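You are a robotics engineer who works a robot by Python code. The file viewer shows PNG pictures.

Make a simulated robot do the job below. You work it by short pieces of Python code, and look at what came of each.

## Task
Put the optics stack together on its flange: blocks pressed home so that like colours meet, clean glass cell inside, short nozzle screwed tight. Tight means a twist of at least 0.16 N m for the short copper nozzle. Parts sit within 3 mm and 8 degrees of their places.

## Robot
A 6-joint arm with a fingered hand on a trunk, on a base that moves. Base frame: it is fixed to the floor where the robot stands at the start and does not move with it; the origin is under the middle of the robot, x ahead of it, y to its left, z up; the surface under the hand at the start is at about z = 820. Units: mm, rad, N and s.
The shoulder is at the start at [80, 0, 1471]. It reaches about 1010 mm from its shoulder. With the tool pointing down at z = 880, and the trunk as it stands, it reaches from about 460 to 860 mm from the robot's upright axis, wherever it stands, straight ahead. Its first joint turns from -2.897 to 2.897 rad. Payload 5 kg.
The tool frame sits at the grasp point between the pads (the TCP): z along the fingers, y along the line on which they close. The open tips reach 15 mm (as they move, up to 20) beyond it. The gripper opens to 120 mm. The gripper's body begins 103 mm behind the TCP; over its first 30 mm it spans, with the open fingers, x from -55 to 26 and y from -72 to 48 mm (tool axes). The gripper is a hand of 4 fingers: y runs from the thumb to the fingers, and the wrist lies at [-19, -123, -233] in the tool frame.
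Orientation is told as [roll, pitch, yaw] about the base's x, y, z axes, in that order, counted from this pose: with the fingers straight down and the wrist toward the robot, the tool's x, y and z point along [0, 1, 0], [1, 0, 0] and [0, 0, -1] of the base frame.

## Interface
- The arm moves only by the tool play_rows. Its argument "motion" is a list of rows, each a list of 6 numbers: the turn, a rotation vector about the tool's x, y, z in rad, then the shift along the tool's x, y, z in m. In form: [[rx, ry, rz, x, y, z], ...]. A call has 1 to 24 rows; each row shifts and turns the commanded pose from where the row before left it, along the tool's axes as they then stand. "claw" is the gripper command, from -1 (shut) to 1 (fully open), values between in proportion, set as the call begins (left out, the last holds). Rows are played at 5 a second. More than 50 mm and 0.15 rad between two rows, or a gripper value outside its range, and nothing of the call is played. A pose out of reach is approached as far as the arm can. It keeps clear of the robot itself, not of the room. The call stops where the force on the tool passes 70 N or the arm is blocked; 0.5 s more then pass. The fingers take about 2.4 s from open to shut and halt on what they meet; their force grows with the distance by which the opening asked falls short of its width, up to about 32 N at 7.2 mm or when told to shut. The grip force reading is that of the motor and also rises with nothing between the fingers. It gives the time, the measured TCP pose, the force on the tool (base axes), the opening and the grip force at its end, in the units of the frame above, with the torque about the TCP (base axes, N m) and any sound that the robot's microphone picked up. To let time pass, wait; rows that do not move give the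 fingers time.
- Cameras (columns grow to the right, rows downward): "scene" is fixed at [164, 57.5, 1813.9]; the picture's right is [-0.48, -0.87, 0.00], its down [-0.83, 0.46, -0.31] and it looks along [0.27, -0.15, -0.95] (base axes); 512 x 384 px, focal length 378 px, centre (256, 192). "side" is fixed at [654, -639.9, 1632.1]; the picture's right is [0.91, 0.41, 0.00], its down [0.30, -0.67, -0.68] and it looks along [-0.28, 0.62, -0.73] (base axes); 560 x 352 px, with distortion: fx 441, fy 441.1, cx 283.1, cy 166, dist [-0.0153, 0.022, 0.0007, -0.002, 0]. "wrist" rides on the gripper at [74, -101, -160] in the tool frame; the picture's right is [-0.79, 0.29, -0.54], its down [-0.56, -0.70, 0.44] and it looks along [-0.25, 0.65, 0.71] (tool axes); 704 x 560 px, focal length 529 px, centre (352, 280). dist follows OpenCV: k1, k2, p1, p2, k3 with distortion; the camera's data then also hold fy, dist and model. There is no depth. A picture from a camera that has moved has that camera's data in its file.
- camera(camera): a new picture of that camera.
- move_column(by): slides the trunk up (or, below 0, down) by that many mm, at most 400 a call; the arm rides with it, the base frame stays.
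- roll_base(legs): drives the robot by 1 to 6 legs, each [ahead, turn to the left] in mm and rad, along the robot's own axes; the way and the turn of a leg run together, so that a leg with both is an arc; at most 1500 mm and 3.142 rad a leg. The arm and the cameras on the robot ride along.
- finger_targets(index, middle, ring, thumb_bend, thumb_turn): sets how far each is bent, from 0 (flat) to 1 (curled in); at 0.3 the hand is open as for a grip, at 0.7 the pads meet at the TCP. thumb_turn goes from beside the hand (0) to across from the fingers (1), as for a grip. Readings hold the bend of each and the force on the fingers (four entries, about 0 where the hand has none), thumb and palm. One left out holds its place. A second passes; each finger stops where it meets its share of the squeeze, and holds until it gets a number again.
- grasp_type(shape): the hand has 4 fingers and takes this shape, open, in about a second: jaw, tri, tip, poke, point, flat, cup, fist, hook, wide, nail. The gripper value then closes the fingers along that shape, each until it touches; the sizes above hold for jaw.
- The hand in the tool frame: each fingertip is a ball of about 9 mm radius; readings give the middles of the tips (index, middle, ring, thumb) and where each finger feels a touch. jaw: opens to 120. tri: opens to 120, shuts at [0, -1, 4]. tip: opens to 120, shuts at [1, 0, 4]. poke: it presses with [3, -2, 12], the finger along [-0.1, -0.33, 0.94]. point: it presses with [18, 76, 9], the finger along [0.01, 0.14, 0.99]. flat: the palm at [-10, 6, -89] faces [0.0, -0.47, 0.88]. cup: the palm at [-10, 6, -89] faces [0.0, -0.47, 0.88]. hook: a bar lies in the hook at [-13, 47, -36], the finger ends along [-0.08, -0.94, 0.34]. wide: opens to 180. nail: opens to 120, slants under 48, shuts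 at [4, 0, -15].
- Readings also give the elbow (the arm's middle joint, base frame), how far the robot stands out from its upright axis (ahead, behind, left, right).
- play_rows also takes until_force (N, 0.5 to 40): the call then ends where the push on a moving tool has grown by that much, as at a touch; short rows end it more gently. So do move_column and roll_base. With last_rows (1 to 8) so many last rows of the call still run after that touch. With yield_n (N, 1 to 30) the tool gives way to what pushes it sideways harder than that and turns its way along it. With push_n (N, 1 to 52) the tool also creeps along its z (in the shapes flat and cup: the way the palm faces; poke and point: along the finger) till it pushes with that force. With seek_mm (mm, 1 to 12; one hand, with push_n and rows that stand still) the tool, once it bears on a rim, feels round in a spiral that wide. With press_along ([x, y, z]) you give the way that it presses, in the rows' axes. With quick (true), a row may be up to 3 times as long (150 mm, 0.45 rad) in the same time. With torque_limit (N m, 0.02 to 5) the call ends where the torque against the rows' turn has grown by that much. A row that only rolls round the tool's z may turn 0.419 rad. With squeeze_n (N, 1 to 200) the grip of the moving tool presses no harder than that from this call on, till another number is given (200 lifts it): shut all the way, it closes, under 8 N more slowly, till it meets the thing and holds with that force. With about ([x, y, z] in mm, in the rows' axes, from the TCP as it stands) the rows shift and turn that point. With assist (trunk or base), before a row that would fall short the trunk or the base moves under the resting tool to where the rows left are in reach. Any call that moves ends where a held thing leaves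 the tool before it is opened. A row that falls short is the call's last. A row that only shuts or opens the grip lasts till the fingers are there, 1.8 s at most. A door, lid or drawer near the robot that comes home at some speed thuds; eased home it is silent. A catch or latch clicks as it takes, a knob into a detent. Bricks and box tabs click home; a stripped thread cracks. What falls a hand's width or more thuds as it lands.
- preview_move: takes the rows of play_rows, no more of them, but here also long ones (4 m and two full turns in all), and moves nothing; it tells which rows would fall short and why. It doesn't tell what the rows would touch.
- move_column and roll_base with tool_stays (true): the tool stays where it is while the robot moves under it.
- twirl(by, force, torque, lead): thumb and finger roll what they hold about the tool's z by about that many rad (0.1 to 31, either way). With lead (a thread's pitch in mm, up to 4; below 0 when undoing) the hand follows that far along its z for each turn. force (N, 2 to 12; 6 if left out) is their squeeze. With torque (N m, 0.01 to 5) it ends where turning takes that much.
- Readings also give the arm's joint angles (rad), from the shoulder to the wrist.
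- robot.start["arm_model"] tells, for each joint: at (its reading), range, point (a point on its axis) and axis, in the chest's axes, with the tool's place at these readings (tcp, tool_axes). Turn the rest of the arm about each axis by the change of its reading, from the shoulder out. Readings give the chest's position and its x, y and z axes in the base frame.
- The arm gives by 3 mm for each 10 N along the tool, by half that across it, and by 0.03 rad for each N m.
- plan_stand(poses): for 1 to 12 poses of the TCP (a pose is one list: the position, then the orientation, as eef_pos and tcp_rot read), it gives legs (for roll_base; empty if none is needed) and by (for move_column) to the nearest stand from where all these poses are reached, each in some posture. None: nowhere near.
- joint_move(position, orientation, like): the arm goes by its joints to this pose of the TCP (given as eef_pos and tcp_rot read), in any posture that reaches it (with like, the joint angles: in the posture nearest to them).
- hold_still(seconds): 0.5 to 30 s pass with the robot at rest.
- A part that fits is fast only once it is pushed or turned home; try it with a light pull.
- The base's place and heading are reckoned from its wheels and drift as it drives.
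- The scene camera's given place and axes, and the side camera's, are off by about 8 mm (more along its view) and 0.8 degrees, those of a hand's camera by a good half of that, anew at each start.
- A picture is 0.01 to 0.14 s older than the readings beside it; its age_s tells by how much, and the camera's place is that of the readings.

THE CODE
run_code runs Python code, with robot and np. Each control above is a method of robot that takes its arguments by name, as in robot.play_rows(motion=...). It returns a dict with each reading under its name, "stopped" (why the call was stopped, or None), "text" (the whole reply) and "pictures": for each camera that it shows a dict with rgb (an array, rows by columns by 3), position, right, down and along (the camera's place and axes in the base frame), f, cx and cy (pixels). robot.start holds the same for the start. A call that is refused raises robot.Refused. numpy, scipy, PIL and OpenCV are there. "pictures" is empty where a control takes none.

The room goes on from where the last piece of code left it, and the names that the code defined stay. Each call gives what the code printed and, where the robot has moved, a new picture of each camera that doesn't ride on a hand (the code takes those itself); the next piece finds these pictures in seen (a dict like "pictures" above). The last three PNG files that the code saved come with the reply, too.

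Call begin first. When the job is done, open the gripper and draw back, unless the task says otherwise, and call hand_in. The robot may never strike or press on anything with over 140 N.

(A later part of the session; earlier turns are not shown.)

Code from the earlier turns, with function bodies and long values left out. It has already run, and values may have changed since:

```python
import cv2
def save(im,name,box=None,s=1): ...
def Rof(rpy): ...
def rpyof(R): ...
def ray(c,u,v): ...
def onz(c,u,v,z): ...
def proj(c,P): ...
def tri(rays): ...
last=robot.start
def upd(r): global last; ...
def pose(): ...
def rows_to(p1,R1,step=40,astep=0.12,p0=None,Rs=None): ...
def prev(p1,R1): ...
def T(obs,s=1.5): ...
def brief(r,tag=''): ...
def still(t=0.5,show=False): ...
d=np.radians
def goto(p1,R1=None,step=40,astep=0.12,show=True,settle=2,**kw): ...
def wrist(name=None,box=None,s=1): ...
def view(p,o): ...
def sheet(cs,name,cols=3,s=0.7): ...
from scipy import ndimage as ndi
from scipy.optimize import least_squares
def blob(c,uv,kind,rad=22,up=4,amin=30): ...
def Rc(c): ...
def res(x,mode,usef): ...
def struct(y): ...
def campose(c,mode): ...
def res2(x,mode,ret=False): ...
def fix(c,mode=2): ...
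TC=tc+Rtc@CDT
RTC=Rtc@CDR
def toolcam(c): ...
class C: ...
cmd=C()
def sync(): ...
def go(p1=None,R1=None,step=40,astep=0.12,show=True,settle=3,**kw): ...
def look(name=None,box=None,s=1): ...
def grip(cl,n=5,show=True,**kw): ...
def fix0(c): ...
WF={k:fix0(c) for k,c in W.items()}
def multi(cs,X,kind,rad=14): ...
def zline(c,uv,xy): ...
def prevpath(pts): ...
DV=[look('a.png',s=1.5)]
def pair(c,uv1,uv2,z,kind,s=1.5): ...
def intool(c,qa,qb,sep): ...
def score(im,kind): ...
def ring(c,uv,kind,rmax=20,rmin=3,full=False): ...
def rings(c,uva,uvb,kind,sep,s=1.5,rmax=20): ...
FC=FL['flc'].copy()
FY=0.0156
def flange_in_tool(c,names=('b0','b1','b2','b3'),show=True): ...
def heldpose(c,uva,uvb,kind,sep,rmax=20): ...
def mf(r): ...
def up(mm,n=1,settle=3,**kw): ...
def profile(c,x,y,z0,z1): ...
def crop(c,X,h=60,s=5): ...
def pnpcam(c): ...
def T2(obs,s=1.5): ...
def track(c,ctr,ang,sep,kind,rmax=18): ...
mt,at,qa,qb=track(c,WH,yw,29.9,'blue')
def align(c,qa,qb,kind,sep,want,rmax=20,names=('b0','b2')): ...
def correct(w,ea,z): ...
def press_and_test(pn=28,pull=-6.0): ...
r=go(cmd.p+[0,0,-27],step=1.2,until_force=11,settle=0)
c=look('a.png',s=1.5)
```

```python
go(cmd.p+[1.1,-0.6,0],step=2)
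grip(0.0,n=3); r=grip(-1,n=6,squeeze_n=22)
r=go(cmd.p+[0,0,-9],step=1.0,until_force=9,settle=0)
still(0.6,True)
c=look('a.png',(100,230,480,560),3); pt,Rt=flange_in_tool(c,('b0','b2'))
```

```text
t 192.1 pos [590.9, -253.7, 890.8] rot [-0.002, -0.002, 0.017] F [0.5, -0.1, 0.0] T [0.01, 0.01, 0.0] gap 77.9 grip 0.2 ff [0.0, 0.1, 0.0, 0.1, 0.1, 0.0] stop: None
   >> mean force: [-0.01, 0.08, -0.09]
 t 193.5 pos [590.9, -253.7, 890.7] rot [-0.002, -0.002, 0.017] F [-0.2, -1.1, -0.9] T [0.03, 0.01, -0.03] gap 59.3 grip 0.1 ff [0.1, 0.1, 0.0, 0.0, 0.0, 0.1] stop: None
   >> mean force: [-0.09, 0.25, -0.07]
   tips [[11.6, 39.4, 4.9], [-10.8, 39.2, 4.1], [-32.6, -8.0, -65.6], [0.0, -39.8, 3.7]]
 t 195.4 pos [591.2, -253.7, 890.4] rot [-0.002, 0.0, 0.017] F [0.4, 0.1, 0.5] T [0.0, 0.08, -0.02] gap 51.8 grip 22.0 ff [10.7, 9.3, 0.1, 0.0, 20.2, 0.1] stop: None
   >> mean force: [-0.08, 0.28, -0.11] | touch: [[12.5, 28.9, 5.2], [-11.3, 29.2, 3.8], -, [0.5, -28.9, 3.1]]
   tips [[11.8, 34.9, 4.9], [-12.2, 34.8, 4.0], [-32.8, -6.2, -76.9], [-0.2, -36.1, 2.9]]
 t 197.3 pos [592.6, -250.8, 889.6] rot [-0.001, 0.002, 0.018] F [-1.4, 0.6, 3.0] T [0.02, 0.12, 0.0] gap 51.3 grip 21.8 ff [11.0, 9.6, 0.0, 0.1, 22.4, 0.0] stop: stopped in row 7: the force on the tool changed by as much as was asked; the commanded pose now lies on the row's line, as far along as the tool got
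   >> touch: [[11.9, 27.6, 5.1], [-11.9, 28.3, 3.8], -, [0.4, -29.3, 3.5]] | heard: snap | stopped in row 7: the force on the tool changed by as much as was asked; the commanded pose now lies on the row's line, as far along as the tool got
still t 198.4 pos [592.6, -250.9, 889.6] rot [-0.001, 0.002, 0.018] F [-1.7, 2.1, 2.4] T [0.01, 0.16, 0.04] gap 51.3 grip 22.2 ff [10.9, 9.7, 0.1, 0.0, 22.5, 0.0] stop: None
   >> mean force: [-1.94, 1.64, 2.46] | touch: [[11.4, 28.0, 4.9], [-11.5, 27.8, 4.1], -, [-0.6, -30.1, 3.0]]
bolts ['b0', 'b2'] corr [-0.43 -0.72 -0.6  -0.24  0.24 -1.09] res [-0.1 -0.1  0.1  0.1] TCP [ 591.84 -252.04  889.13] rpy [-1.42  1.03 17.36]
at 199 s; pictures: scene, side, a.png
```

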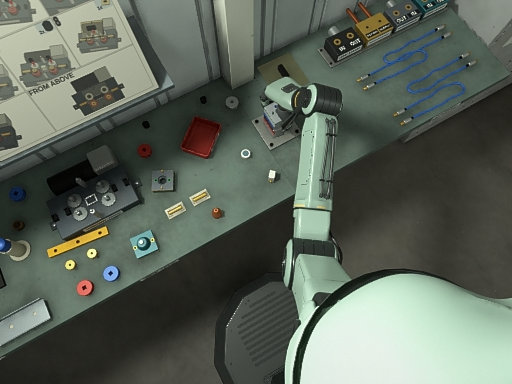

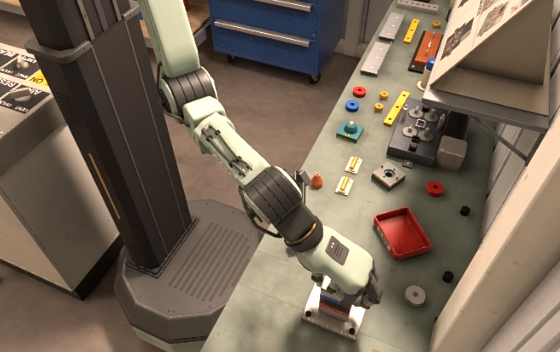

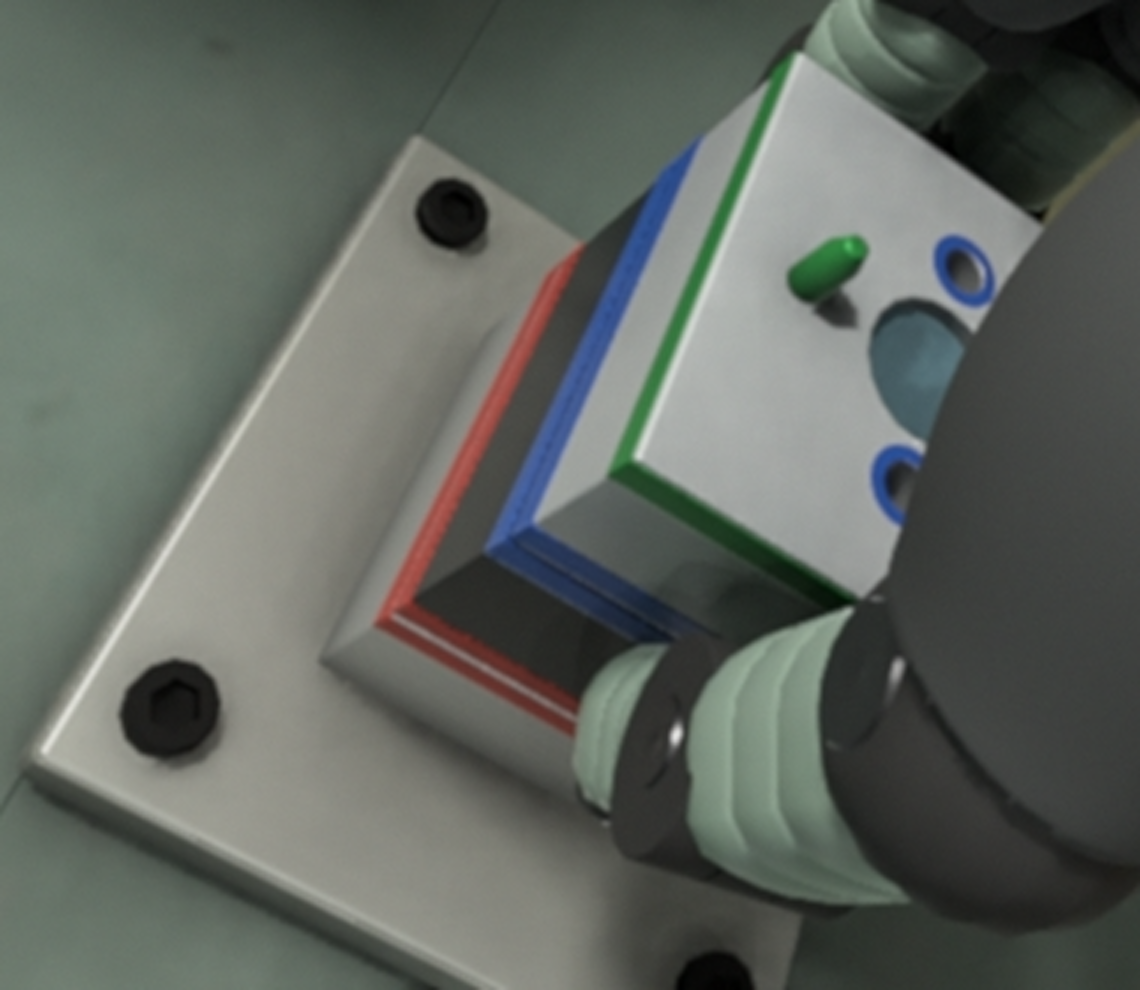

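```python
go(cmd.p+[-0.6,0.5,1.0],step=2)
grip(0.35,n=5)
go(cmd.p+[0,0,75],step=10)
go([540,-120,975],[0,0,-0.1],step=30)
yg=float(d(-25))
print(prevpath([([555,90,915],[0,0,yg]),([597,110,900],[0,0,yg]),([597,110,836],[0,0,yg])]))
go([550,95,920],[0,0,yg],step=30)
c=look('a.png',s=1.5); GV=[c]
```

```text
t 200.3 pos [592.3, -250.8, 889.6] rot [-0.001, 0.0, 0.016] F [-0.7, 1.0, 1.7] T [0.01, 0.07, -0.08] gap 51.3 grip 22.2 ff [12.0, 9.9, 0.0, 0.1, 23.0, 0.0] stop: None
   >> mean force: [-0.39, 0.89, 0.5] | touch: [[11.8, 28.6, 5.0], [-10.9, 27.6, 3.8], -, [-0.6, -28.9, 2.4]]
 t 202.7 pos [591.0, -251.8, 888.2] rot [-0.002, -0.002, 0.016] F [-1.0, -0.1, -1.2] T [0.02, 0.01, 0.02] gap 80.9 grip 0.2 ff [0.0, 0.0, 0.0, 0.1, 0.0, 0.1] stop: None
   >> mean force: [-0.18, 0.1, 0.6]
   tips [[12.2, 48.4, 5.9], [-10.5, 49.0, 3.5], [-33.2, -7.6, -66.0], [0.3, -50.7, 4.3]]
 t 205.0 pos [592.1, -252.4, 964.2] rot [-0.002, -0.002, 0.016] F [0.1, 0.1, 0.4] T [-0.01, 0.0, 0.02] gap 80.9 grip 0.0 ff [0.0, 0.0, 0.1, 0.0, 0.0, 0.0] stop: None
   >> mean force: [-0.43, 0.17, 0.41]
 t 206.8 pos [540.1, -119.4, 973.1] rot [-0.001, -0.002, -0.097] F [0.7, 0.1, 0.7] T [0.01, -0.02, -0.01] gap 81.0 grip 0.0 ff [0.0, 0.0, 0.1, 0.0, 0.0, 0.0] stop: None
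   >> mean force: [-0.07, 0.2, 0.31]
(4, 'every row is in reach')
 t 209.1 pos [548.3, 93.1, 918.4] rot [-0.005, 0.0, -0.433] F [0.5, 0.1, -0.3] T [0.01, 0.0, 0.02] gap 81.0 grip 0.1 ff [0.1, 0.0, 0.0, 0.0, 0.1, 0.0] stop: None
   >> mean force: [0.15, 0.39, -0.39]
at 210 s; pictures: scene, side, a.png
```

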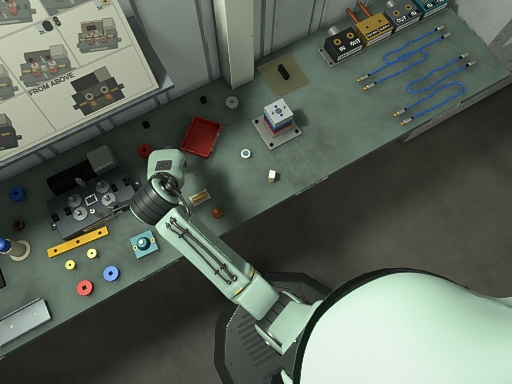

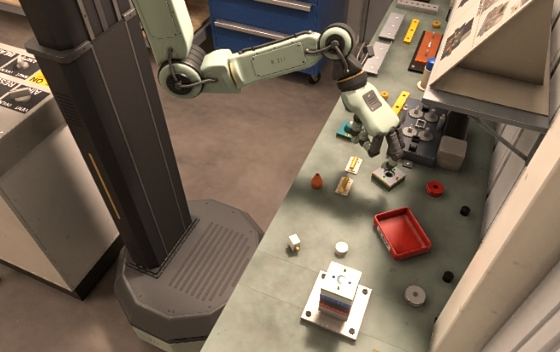

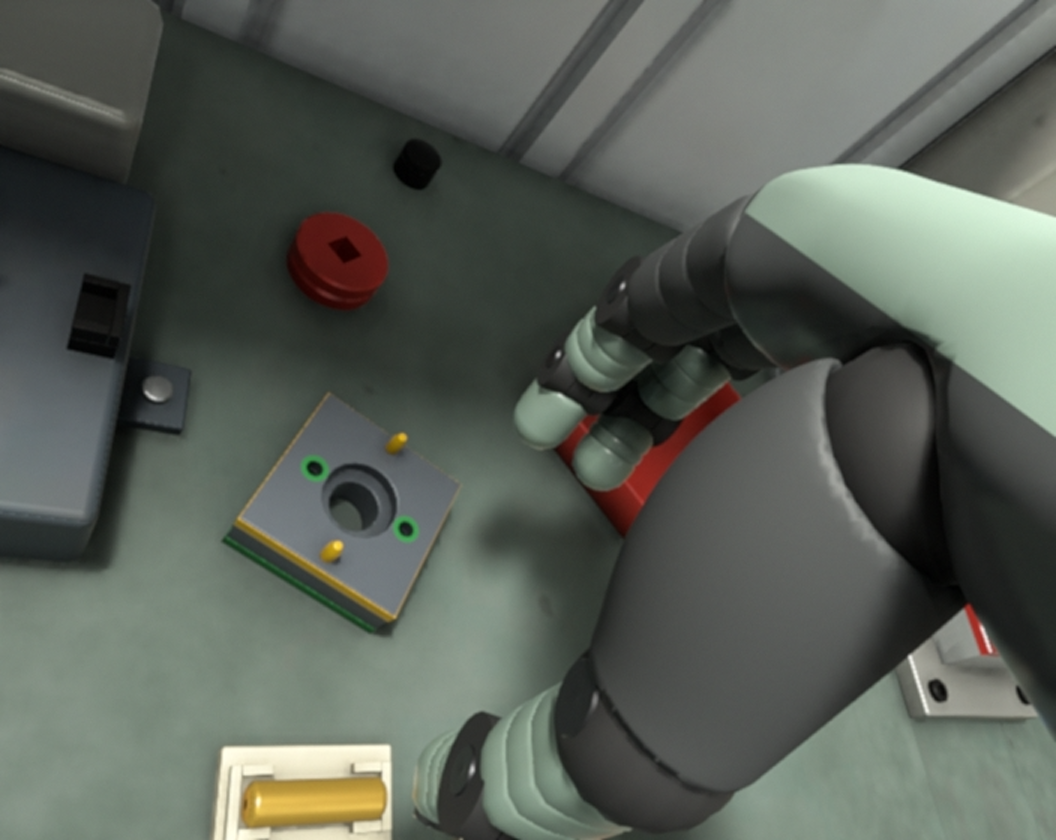

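```python
go([585,100,890],[0,0,yg],step=15)
c=look('a.png',s=1.5); GV.append(c)
g0=[ring(GV[0],np.array(u)/1.5,'green',16) for u in [(315,468),(405,529)]]
G=[]
for q,ue,ud in zip(g0,[(388,311),(425,385)],[(117,21),(166,92)]):
    X,e=tri([ray(GV[0],*q),ray(WF['e'],*ring(WF['e'],np.array(ue)/1.5,'green',12))])
    X,e=tri([ray(GV[0],*q),ray(WF['e'],*ring(WF['e'],np.array(ue)/1.5,'green',12)),ray(c,*ring(c,proj(c,X),'green',16)),ray(DV[1],*ring(DV[1],proj(DV[1],X),'green',9,2))]);print(X,e);G.append(X)
dd=G[0]-G[1];print((G[0]+G[1])/2,np.linalg.norm(dd),np.degrees(np.arctan2(dd[1],dd[0])))
```

```text
t 211.1 pos [584.2, 96.9, 888.3] rot [-0.004, -0.001, -0.43] F [-0.4, 1.5, 0.6] T [-0.05, -0.02, 0.0] gap 81.0 grip 0.1 ff [0.1, 0.0, 0.0, 0.1, 0.0, 0.0] stop: None
   >> mean force: [0.03, 0.25, -0.32]
[605.98 125.54 844.17] [0.46, 0.92, 0.19, 1.07]
[589.32  92.51 844.36] [0.46, 0.95, 0.24, 1.09]
[597.65 109.02 844.27] 37.00248987516149 63.23102020325663
at 212 s; pictures: scene, side, a.png
```

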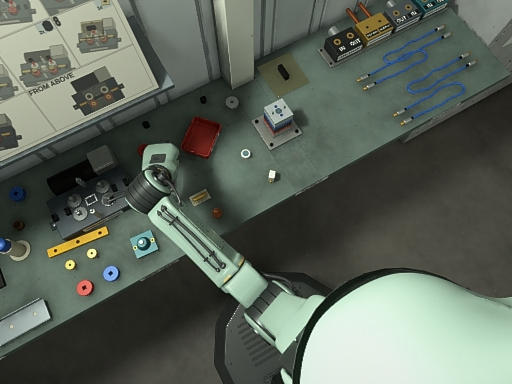

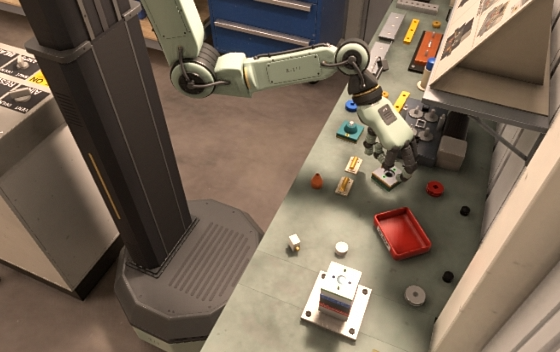

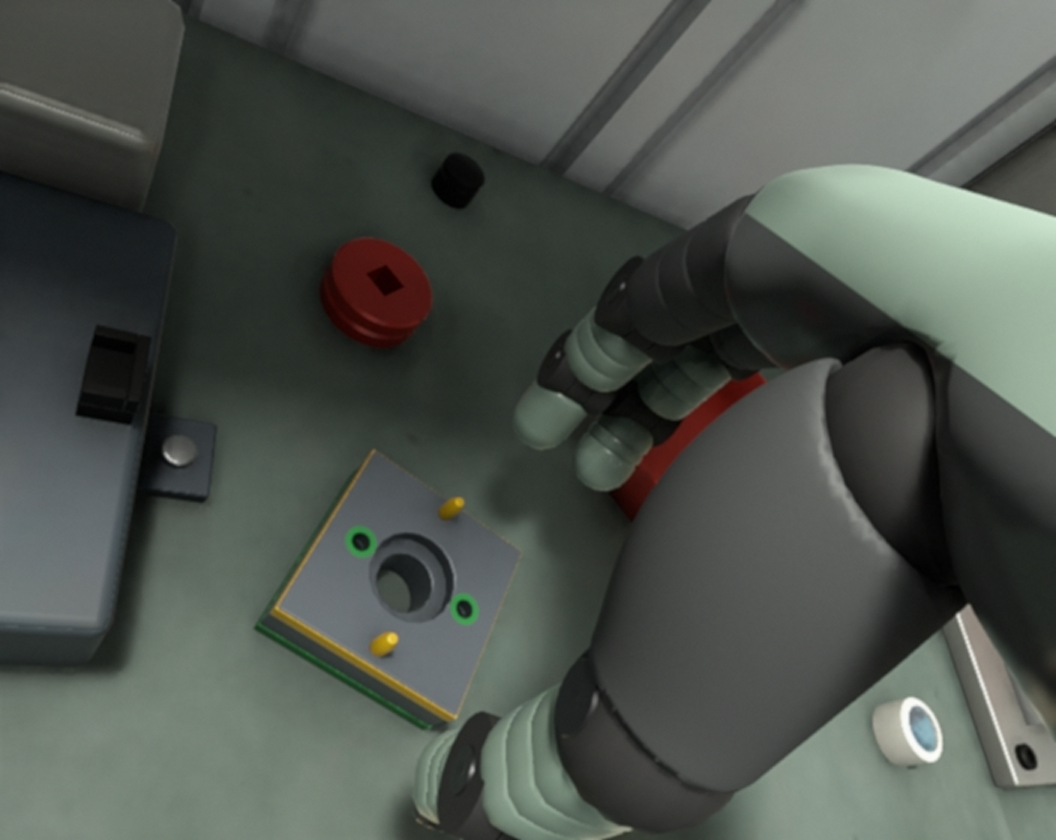

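```python
def ringfit(c,m0,a0,sep,kind,r0=None,iters=4,show=True,draw=None):
    """fit two coplanar rings (plane normal = tool z) in the tool frame"""
    t=toolcam(c);s=ndi.gaussian_filter(score(c['rgb'],kind),0.6);g=c['rgb'].astype(float).mean(2)
    x=np.r_[m0,a0,r0 or 4.3]
    th=np.linspace(0,2*np.pi,60,endpoint=False);rr=np.arange(-2.0,2.0,0.04)
    for it in range(iters):
        E=[]
        for sg in (1,-1):
            ctr=x[:3]+sg*sep/2*np.array([np.cos(x[3]),np.sin(x[3]),0])
            for a in th:
                uv=proj(t,ctr+np.outer(x[4]+rr,[np.cos(a),np.sin(a),0]))
                pr=ndi.map_coordinates(s,[uv[:,1]-.5,uv[:,0]-.5],order=1);gr=ndi.gaussian_filter1d(pr,4,order=1);i=np.argmin(gr)
                if 3<i<len(rr)-4: E.append((sg,uv[i],-gr[i]))
        mx=np.percentile([e[2] for e in E],75);E=[e for e in E if e[2]>0.55*mx]
        sg=np.array([e[0] for e in E]);D_=np.array([ray(t,*e[1])[1] for e in E])
        def f(y):
            Pp=TC+D_*((y[2]-TC[2])/D_[:,2])[:,None]
            ctr=y[:2]+np.outer(sg,sep/2*np.array([np.cos(y[3]),np.sin(y[3])]))
            return np.linalg.norm(Pp[:,:2]-ctr,axis=1)-(r0 or y[4])
        so=least_squares(f,x,loss='cauchy',f_scale=0.06);x=so.x
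    if show: print('ringfit',x[:3],np.degrees(x[3]).round(2),'r',(r0 or x[4]).round(3) if not r0 else r0,'n',(sg>0).sum(),(sg<0).sum(),'mad',np.median(np.abs(so.fun)).round(3))
    if draw:
        im=cv2.resize(c['rgb'],None,fx=4,fy=4,interpolation=cv2.INTER_CUBIC)
        for e,r_ in zip(E,so.fun): cv2.circle(im,tuple(int(v) for v in e[1]*4),1,(255,0,0) if abs(r_)<0.15 else (255,255,255),-1)
        save(im,draw,(880,1040,1800,2000))
    return x[:3],x[3],x[4]
def w2t(c,X,ang):
    Rm=np.array([c['right'],c['down'],c['along']]).T;Rt=Rm@RTC.T;pt=c['position']-Rt@TC
    v=Rt.T@np.array([np.cos(ang),np.sin(ang),0]);return Rt.T@(X-pt),np.arctan2(v[1],v[0])
GC=(G[0]+G[1])/2;ga=float(d(63.23));yg=ga-np.pi/2
go([GC[0]+0.7,GC[1]+1.5,868],[0,0,yg],step=10)
c=look('a.png',s=1.5)
mt,at,rg=ringfit(c,*w2t(c,GC,ga),37.0,'green',draw='b.png')
```

```text
t 212.9 pos [596.3, 108.2, 865.3] rot [-0.003, 0.004, -0.465] F [-0.1, 0.1, 0.3] T [-0.01, 0.02, -0.02] gap 81.0 grip 0.1 ff [0.0, 0.0, 0.0, 0.0, 0.0, 0.0] stop: None
   >> mean force: [-0.32, -0.4, 0.3]
ringfit [ 1.93  1.02 22.04] 0.12 r 4.669 n 60 60 mad 0.041
at 213 s; pictures: scene, side, a.png, b.png
```

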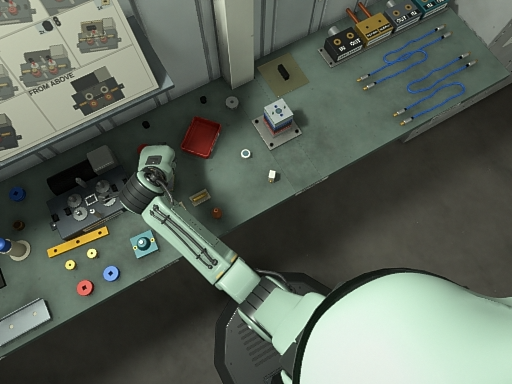

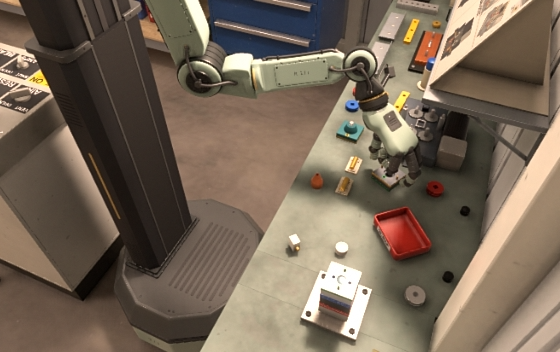

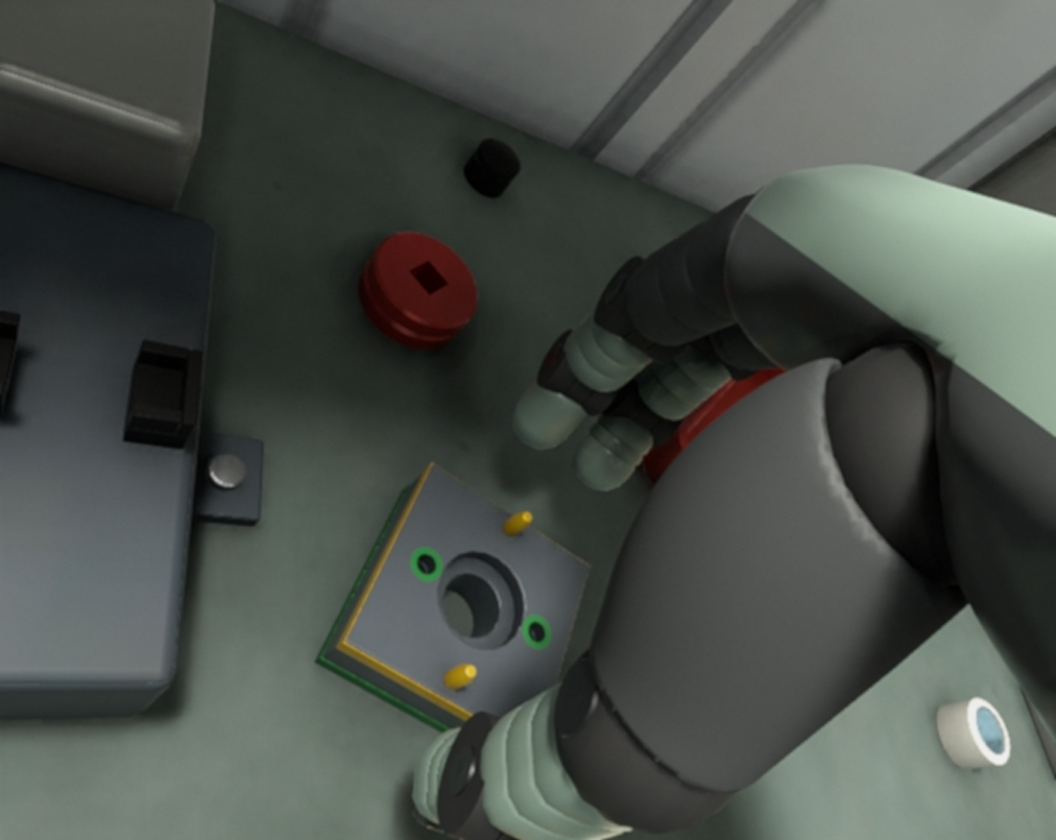

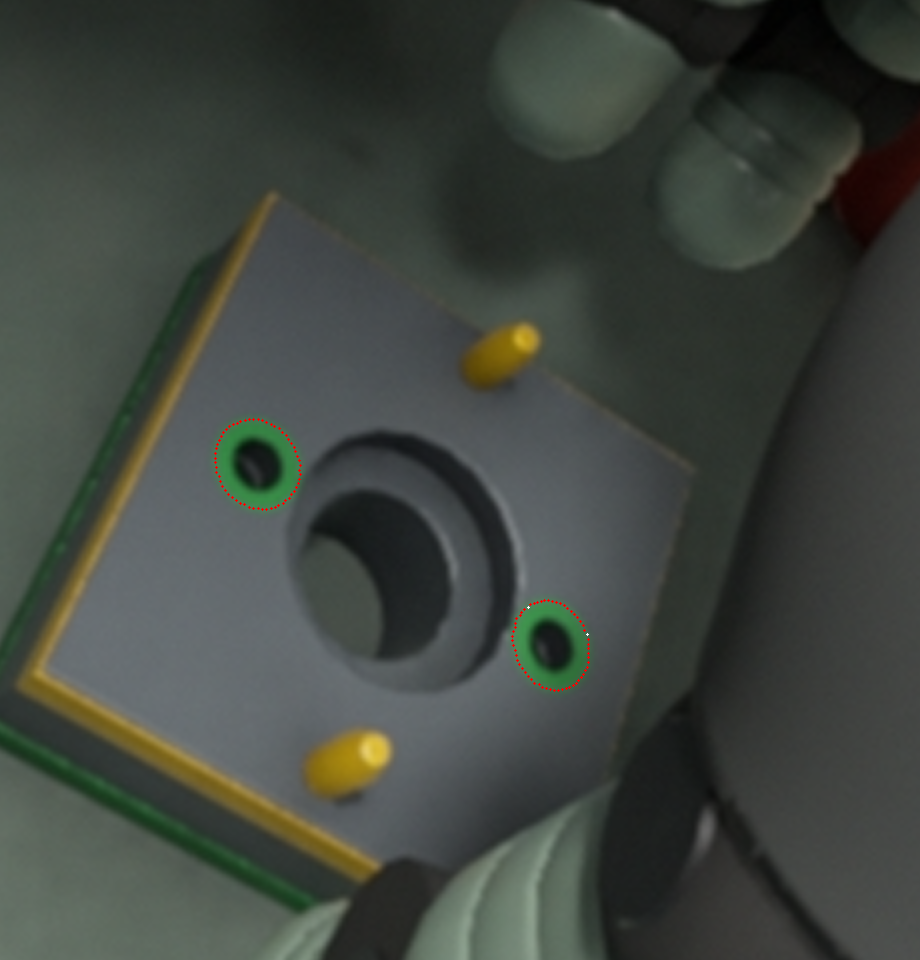

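```python
cgrey=c; mgrey=mt.copy()
p=cmd.p+cmd.R@np.array([mt[0]-1.5,mt[1]-0.6,mt[2]+4.5]);print(p)
go(p,step=7,until_force=4)
c=look('a.png',s=1.5)
mt,at,_=ringfit(c,*w2t(c,GC,ga),37.0,'green',r0=4.67)
if np.linalg.norm(mt[:2])<4:
    grip(0.0,n=3,show=False); r=grip(-1,n=6,squeeze_n=20)
    go(cmd.p+[0,0,25],step=8)
    c=look(); mt,at,_=ringfit(c,mt,at,37.0,'green',r0=4.67,draw='b.png')
```

```text
[598.92 110.72 841.46]
 t 215.2 pos [596.5, 108.4, 839.1] rot [-0.003, 0.004, -0.465] F [-0.9, -1.2, -0.4] T [-0.03, 0.02, -0.01] gap 81.0 grip 0.1 ff [0.0, 0.0, 0.0, 0.0, 0.1, 0.0] stop: None
   >> mean force: [-0.42, 0.07, -0.07]
ringfit [ 0.38  0.77 -4.72] 0.28 r 4.67 n 60 16 mad 0.038
 t 219.1 pos [596.5, 108.4, 838.9] rot [-0.003, 0.004, -0.465] F [-0.3, -0.6, -0.5] T [0.03, -0.01, 0.02] gap 50.3 grip 20.2 ff [9.5, 10.4, 0.1, 0.0, 19.9, 0.0] stop: None
   >> mean force: [0.18, -0.02, -0.01] | touch: [[10.5, 29.3, 5.6], [-11.1, 28.6, 5.0], -, [0.2, -28.8, 4.2]]
   tips [[11.6, 35.0, 5.0], [-11.1, 35.9, 5.2], [-32.6, -6.3, -78.1], [-0.3, -36.5, 3.9]]
 t 220.6 pos [597.7, 108.9, 862.9] rot [-0.003, 0.004, -0.465] F [-0.6, 0.8, -1.8] T [-0.01, 0.0, 0.04] gap 50.3 grip 20.3 ff [9.4, 10.4, 0.1, 0.0, 19.8, 0.0] stop: None
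   >> mean force: [-0.33, -0.16, -1.62] | touch: [[11.5, 29.0, 4.3], [-11.4, 29.2, 5.2], -, [0.2, -28.9, 4.0]]
ringfit [ 0.68  1.08 -5.36] -0.12 r 4.67 n 60 17 mad 0.036
at 221 s; pictures: scene, side, a.png, b.png
```

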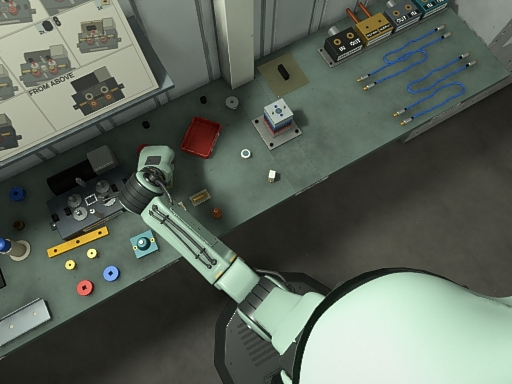

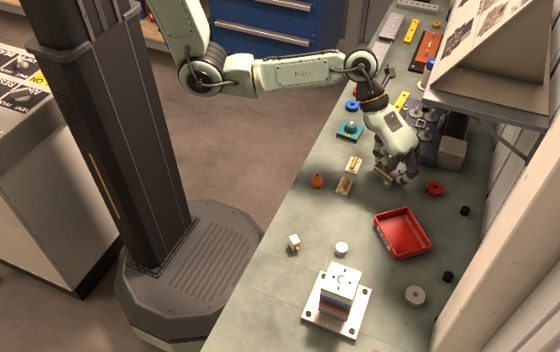

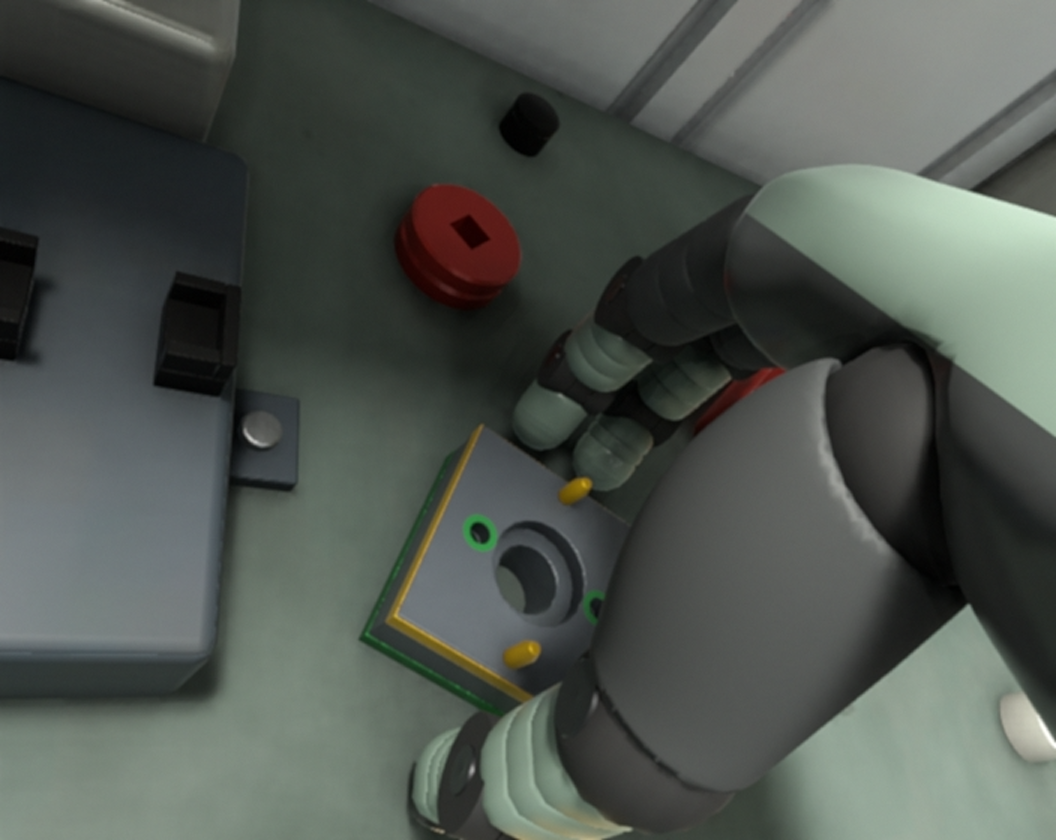

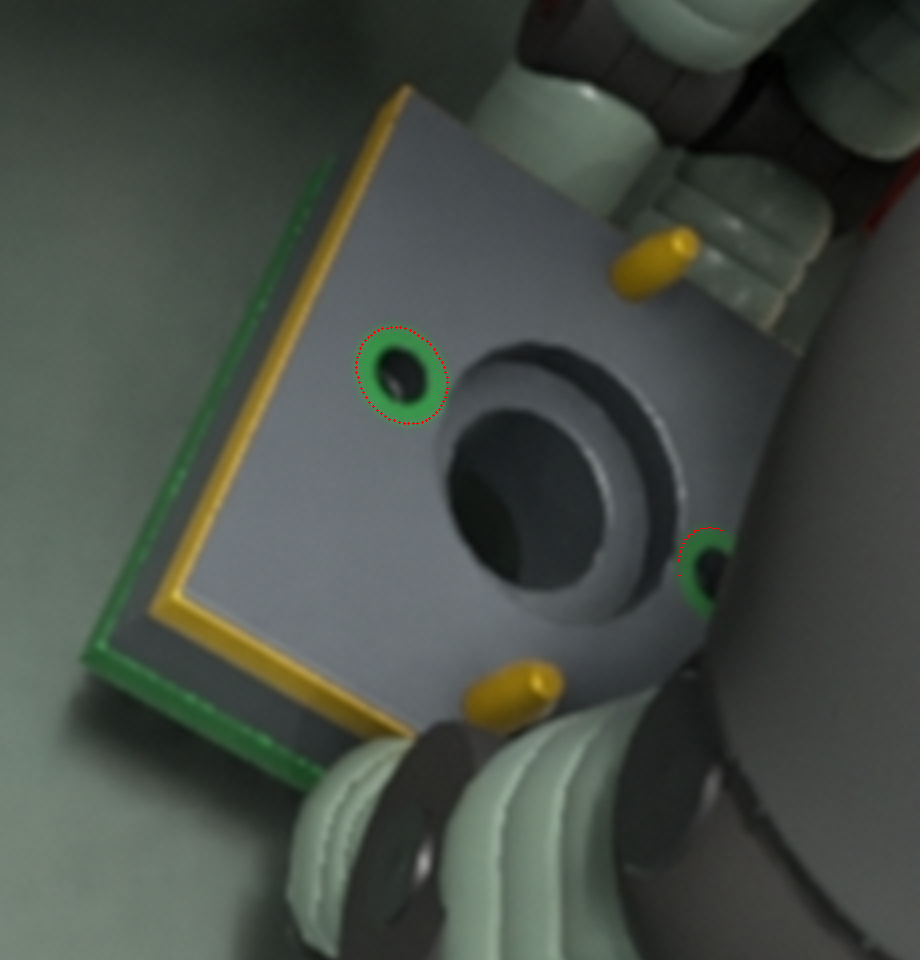

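```python
def align2(c,mt,at,kind,sep,want,r0,names=('b0','b2')):
    mt,at,_=ringfit(c,mt,at,sep,kind,r0=r0); pt,Rt=flange_in_tool(c,names)
    w=pt+Rt@mt; dv=Rt@np.array([np.cos(at),np.sin(at),0]);an=np.arctan2(dv[1],dv[0])
    ea=(an-want+np.pi/2)%np.pi-np.pi/2
    print('held top centre',w,'err xy',w[:2]-FC[:2],'err ang deg',np.degrees(ea).round(2))
    return w,ea
go([560,70,915],step=20,settle=0)
go([560,-90,975],[0,0,-0.1],step=30,settle=0)
Rp=Rof([0,0,FY+float(at)]);p=FC-Rp@mt
go([p[0],p[1],975],Rp,step=25)
go([p[0],p[1],958],Rp,step=8)
c=look('a.png',(100,230,480,560),3); w,ea=align2(c,mt,at,'green',37.0,FY+np.pi/2,4.67)
```

```text
t 222.4 pos [560.4, 68.4, 912.6] rot [0.002, 0.0, -0.466] F [0.2, 0.3, -2.0] T [0.04, 0.02, 0.02] gap 50.3 grip 20.1 ff [9.5, 9.9, 0.0, 0.0, 19.5, 0.0] stop: None
   >> touch: [[11.9, 29.4, 5.5], [-11.3, 29.8, 5.1], -, [0.3, -29.4, 4.0]]
 t 224.2 pos [557.1, -92.6, 972.4] rot [-0.004, 0.003, -0.097] F [-0.1, -0.3, -1.4] T [-0.02, -0.01, 0.04] gap 50.3 grip 19.9 ff [9.8, 9.7, 0.1, 0.0, 19.4, 0.1] stop: None
   >> touch: [[10.8, 28.6, 4.8], [-10.9, 28.5, 4.5], -, [0.3, -29.4, 4.4]]
 t 226.3 pos [591.0, -253.7, 972.7] rot [-0.001, -0.005, 0.012] F [0.2, 0.4, -1.8] T [-0.05, 0.0, -0.02] gap 50.0 grip 19.8 ff [9.8, 9.7, 0.0, 0.0, 19.4, 0.1] stop: None
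   >> mean force: [-0.16, -0.65, -2.0] | touch: [[10.7, 29.0, 5.1], [-11.0, 29.4, 5.2], -, [-1.0, -28.6, 4.1]]
 t 227.6 pos [591.5, -256.1, 956.4] rot [0.001, -0.003, 0.017] F [-0.7, 0.4, -1.6] T [-0.01, -0.04, -0.01] gap 50.0 grip 19.7 ff [9.7, 9.7, 0.0, 0.1, 19.3, 0.0] stop: None
   >> mean force: [0.24, 0.02, -2.11] | touch: [[10.6, 29.1, 4.4], [-10.9, 29.0, 4.4], -, [-0.2, -29.2, 4.0]]
ringfit [ 0.53  1.37 -4.8 ] 0.25 r 4.67 n 60 32 mad 0.04
bolts ['b0', 'b2'] corr [ 0.05  0.79 -0.22  0.41 -0.03 -0.67] res [-0.1 -0.1  0.1  0.1] TCP [ 591.44 -255.45  955.65] rpy [-0.33 -3.44 16.89]
held top centre [ 592.79 -254.9   960.45] err xy [ 0.78 -2.28] err ang deg -0.18
at 228 s; pictures: scene, side, a.png
```

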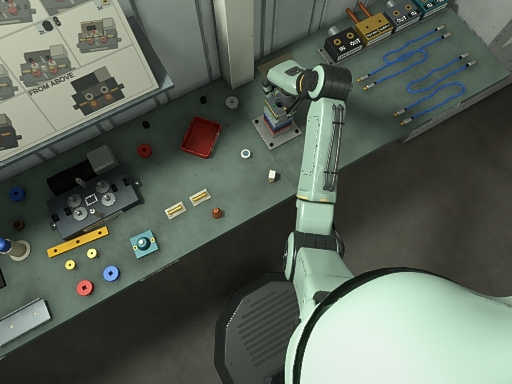

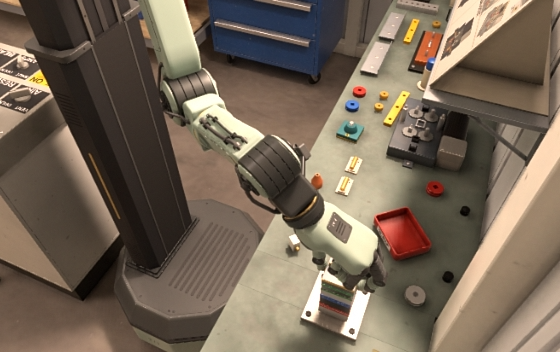

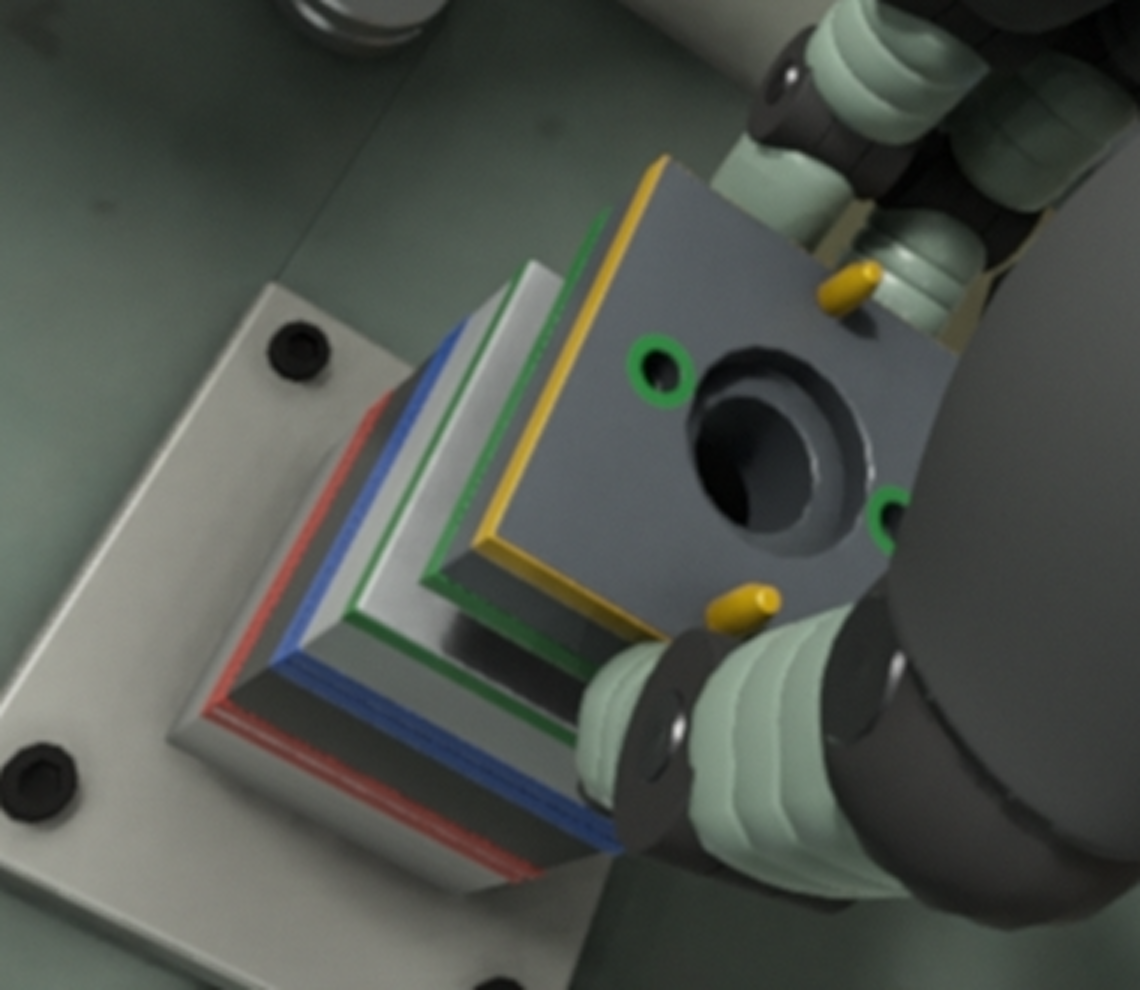

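```python
OFF=np.array([0.15,0.35,0])
correct(w-OFF,ea,955.5)
c=look(); w,ea=align2(c,mt,at,'green',37.0,FY+np.pi/2,4.67)
if np.linalg.norm((w-OFF-FC)[:2])>0.4:
    correct(FC+(w-OFF-FC)*0.7,ea*0.7,955)
    c=look(); w,ea=align2(c,mt,at,'green',37.0,FY+np.pi/2,4.67)
save(c,'a.png',(100,230,480,560),3)
```

```text
t 229.2 pos [589.9, -253.3, 952.8] rot [0.001, -0.003, 0.017] F [-0.3, -0.2, -1.2] T [-0.01, -0.01, -0.01] gap 50.0 grip 20.1 ff [9.7, 9.7, 0.0, 0.1, 19.3, 0.1] stop: None
   >> mean force: [-0.13, -0.25, -1.76] | touch: [[10.9, 28.5, 4.6], [-11.6, 29.1, 4.8], -, [0.2, -29.2, 4.0]]
ringfit [ 0.57  1.31 -4.9 ] 0.25 r 4.67 n 60 32 mad 0.04
bolts ['b0', 'b2'] corr [ 0.92  0.82 -0.02  0.4  -0.47 -0.42] res [-0.1 -0.1  0.1  0.1] TCP [ 590.24 -252.25  952.64] rpy [ 0.23 -3.71 16.81]
held top centre [ 591.52 -251.65  957.54] err xy [-0.49  0.97] err ang deg -0.18
 t 230.6 pos [590.0, -251.0, 952.0] rot [0.001, -0.003, 0.017] F [0.1, -0.9, -2.0] T [0.0, 0.0, 0.04] gap 50.0 grip 20.0 ff [9.7, 9.7, 0.0, 0.1, 19.3, 0.0] stop: None
   >> mean force: [-0.11, 0.28, -1.4] | touch: [[11.0, 28.6, 5.1], [-11.1, 29.2, 4.9], -, [0.0, -28.8, 4.6]]
ringfit [ 0.55  1.34 -4.85] 0.24 r 4.67 n 60 32 mad 0.04
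bolts ['b0', 'b2'] corr [ 0.42 -0.26 -0.51 -0.1  -0.04 -0.47] res [-0.  -0.1  0.   0.1] TCP [ 590.28 -252.2   952.03] rpy [-0.83 -4.27 16.72]
held top centre [ 591.59 -251.63  956.89] err xy [-0.41  0.99] err ang deg -0.17
at 231 s; pictures: scene, side, a.png
```

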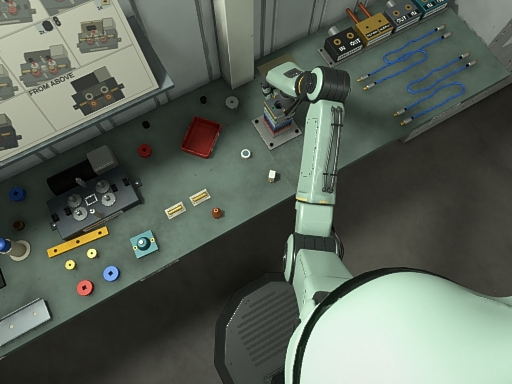

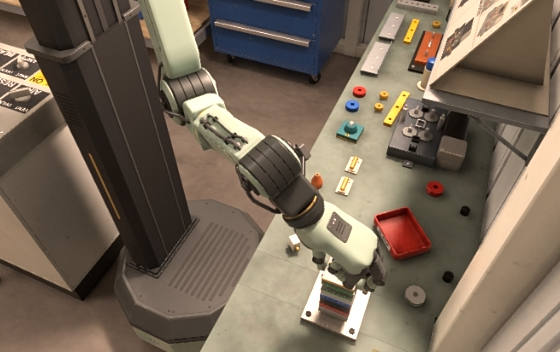

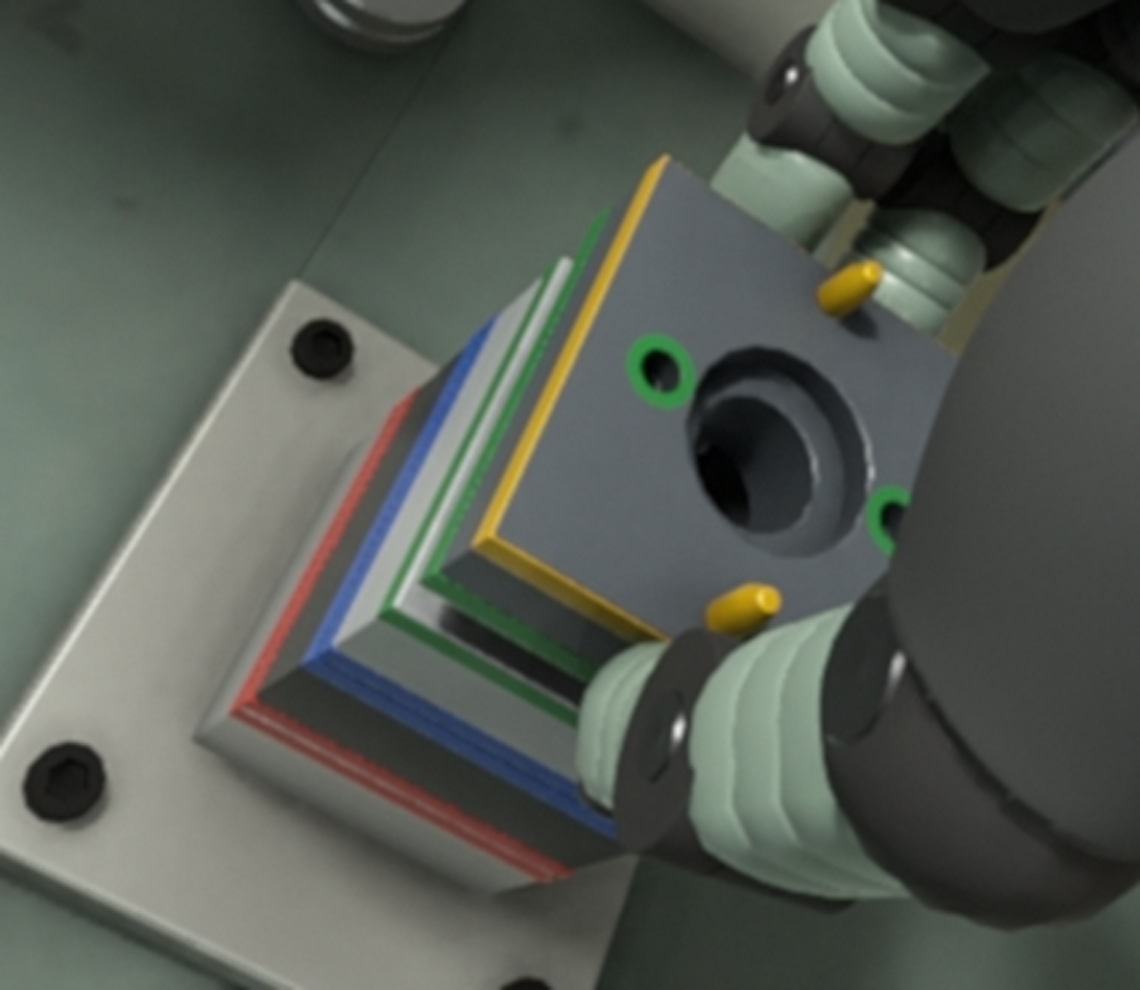

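```python
go(cmd.p+[0.3,-0.4,-4],step=1.2,until_force=4)
c=look(); w,ea=align2(c,mt,at,'green',37.0,FY+np.pi/2,4.67)
r=go(cmd.p+[0,0,-14],step=1.2,until_force=7,settle=0)
still(0.6,True)
c=look('a.png',(100,230,480,560),3); w,ea=align2(c,mt,at,'green',37.0,FY+np.pi/2,4.67)
```

```text
t 232.7 pos [592.0, -254.0, 948.4] rot [0.001, -0.003, 0.017] F [0.3, 0.4, -2.4] T [-0.01, 0.01, 0.0] gap 50.0 grip 20.2 ff [9.8, 9.7, 0.0, 0.0, 19.3, 0.1] stop: None
   >> mean force: [0.36, 0.01, -1.56] | touch: [[10.9, 29.5, 4.7], [-11.0, 28.9, 5.2], -, [0.2, -28.3, 4.2]]
ringfit [ 0.55  1.34 -4.84] 0.26 r 4.67 n 60 32 mad 0.037
bolts ['b0', 'b2'] corr [ 0.15  0.48 -0.38  0.25  0.01 -0.43] res [-0.  -0.1  0.   0.1] TCP [ 591.25 -252.96  947.6 ] rpy [-0.06 -4.28 16.56]
held top centre [ 592.56 -252.38  952.44] err xy [0.55 0.24] err ang deg -0.2
 t 235.7 pos [590.7, -252.9, 941.1] rot [-0.001, -0.003, 0.017] F [-0.8, 0.0, 1.0] T [0.03, 0.08, 0.01] gap 50.4 grip 20.6 ff [10.2, 10.2, 0.1, 0.0, 19.6, 0.1] stop: stopped in row 10: the force on the tool changed by as much as was asked; the commanded pose now lies on the row's line, as far along as the tool got
   >> touch: [[11.1, 28.5, 5.3], [-11.0, 29.5, 5.0], -, [-0.4, -29.0, 3.1]] | heard: snap | stopped in row 10: the force on the tool changed by as much as was asked; the commanded pose now lies on the row's line, as far along as the tool got
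still t 236.8 pos [590.8, -252.9, 941.1] rot [-0.001, -0.003, 0.017] F [0.1, 0.5, -0.1] T [-0.02, 0.02, 0.04] gap 50.4 grip 19.9 ff [10.0, 10.0, 0.0, 0.0, 19.7, 0.0] stop: None
   >> mean force: [0.33, 0.39, 0.43] | touch: [[10.7, 29.1, 5.3], [-11.3, 29.3, 5.0], -, [-0.5, -29.2, 3.8]]
ringfit [ 0.53  1.48 -5.07] 0.28 r 4.67 n 60 32 mad 0.039
bolts ['b0', 'b2'] corr [ 0.    0.31  0.01  0.15 -0.08 -0.57] res [-0.1 -0.   0.1  0. ] TCP [ 591.14 -253.1   941.19] rpy [-1.39 -3.05 16.33]
held top centre [ 592.59 -252.54  946.26] err xy [0.59 0.08] err ang deg -0.24
at 237 s; pictures: scene, side, a.png
```

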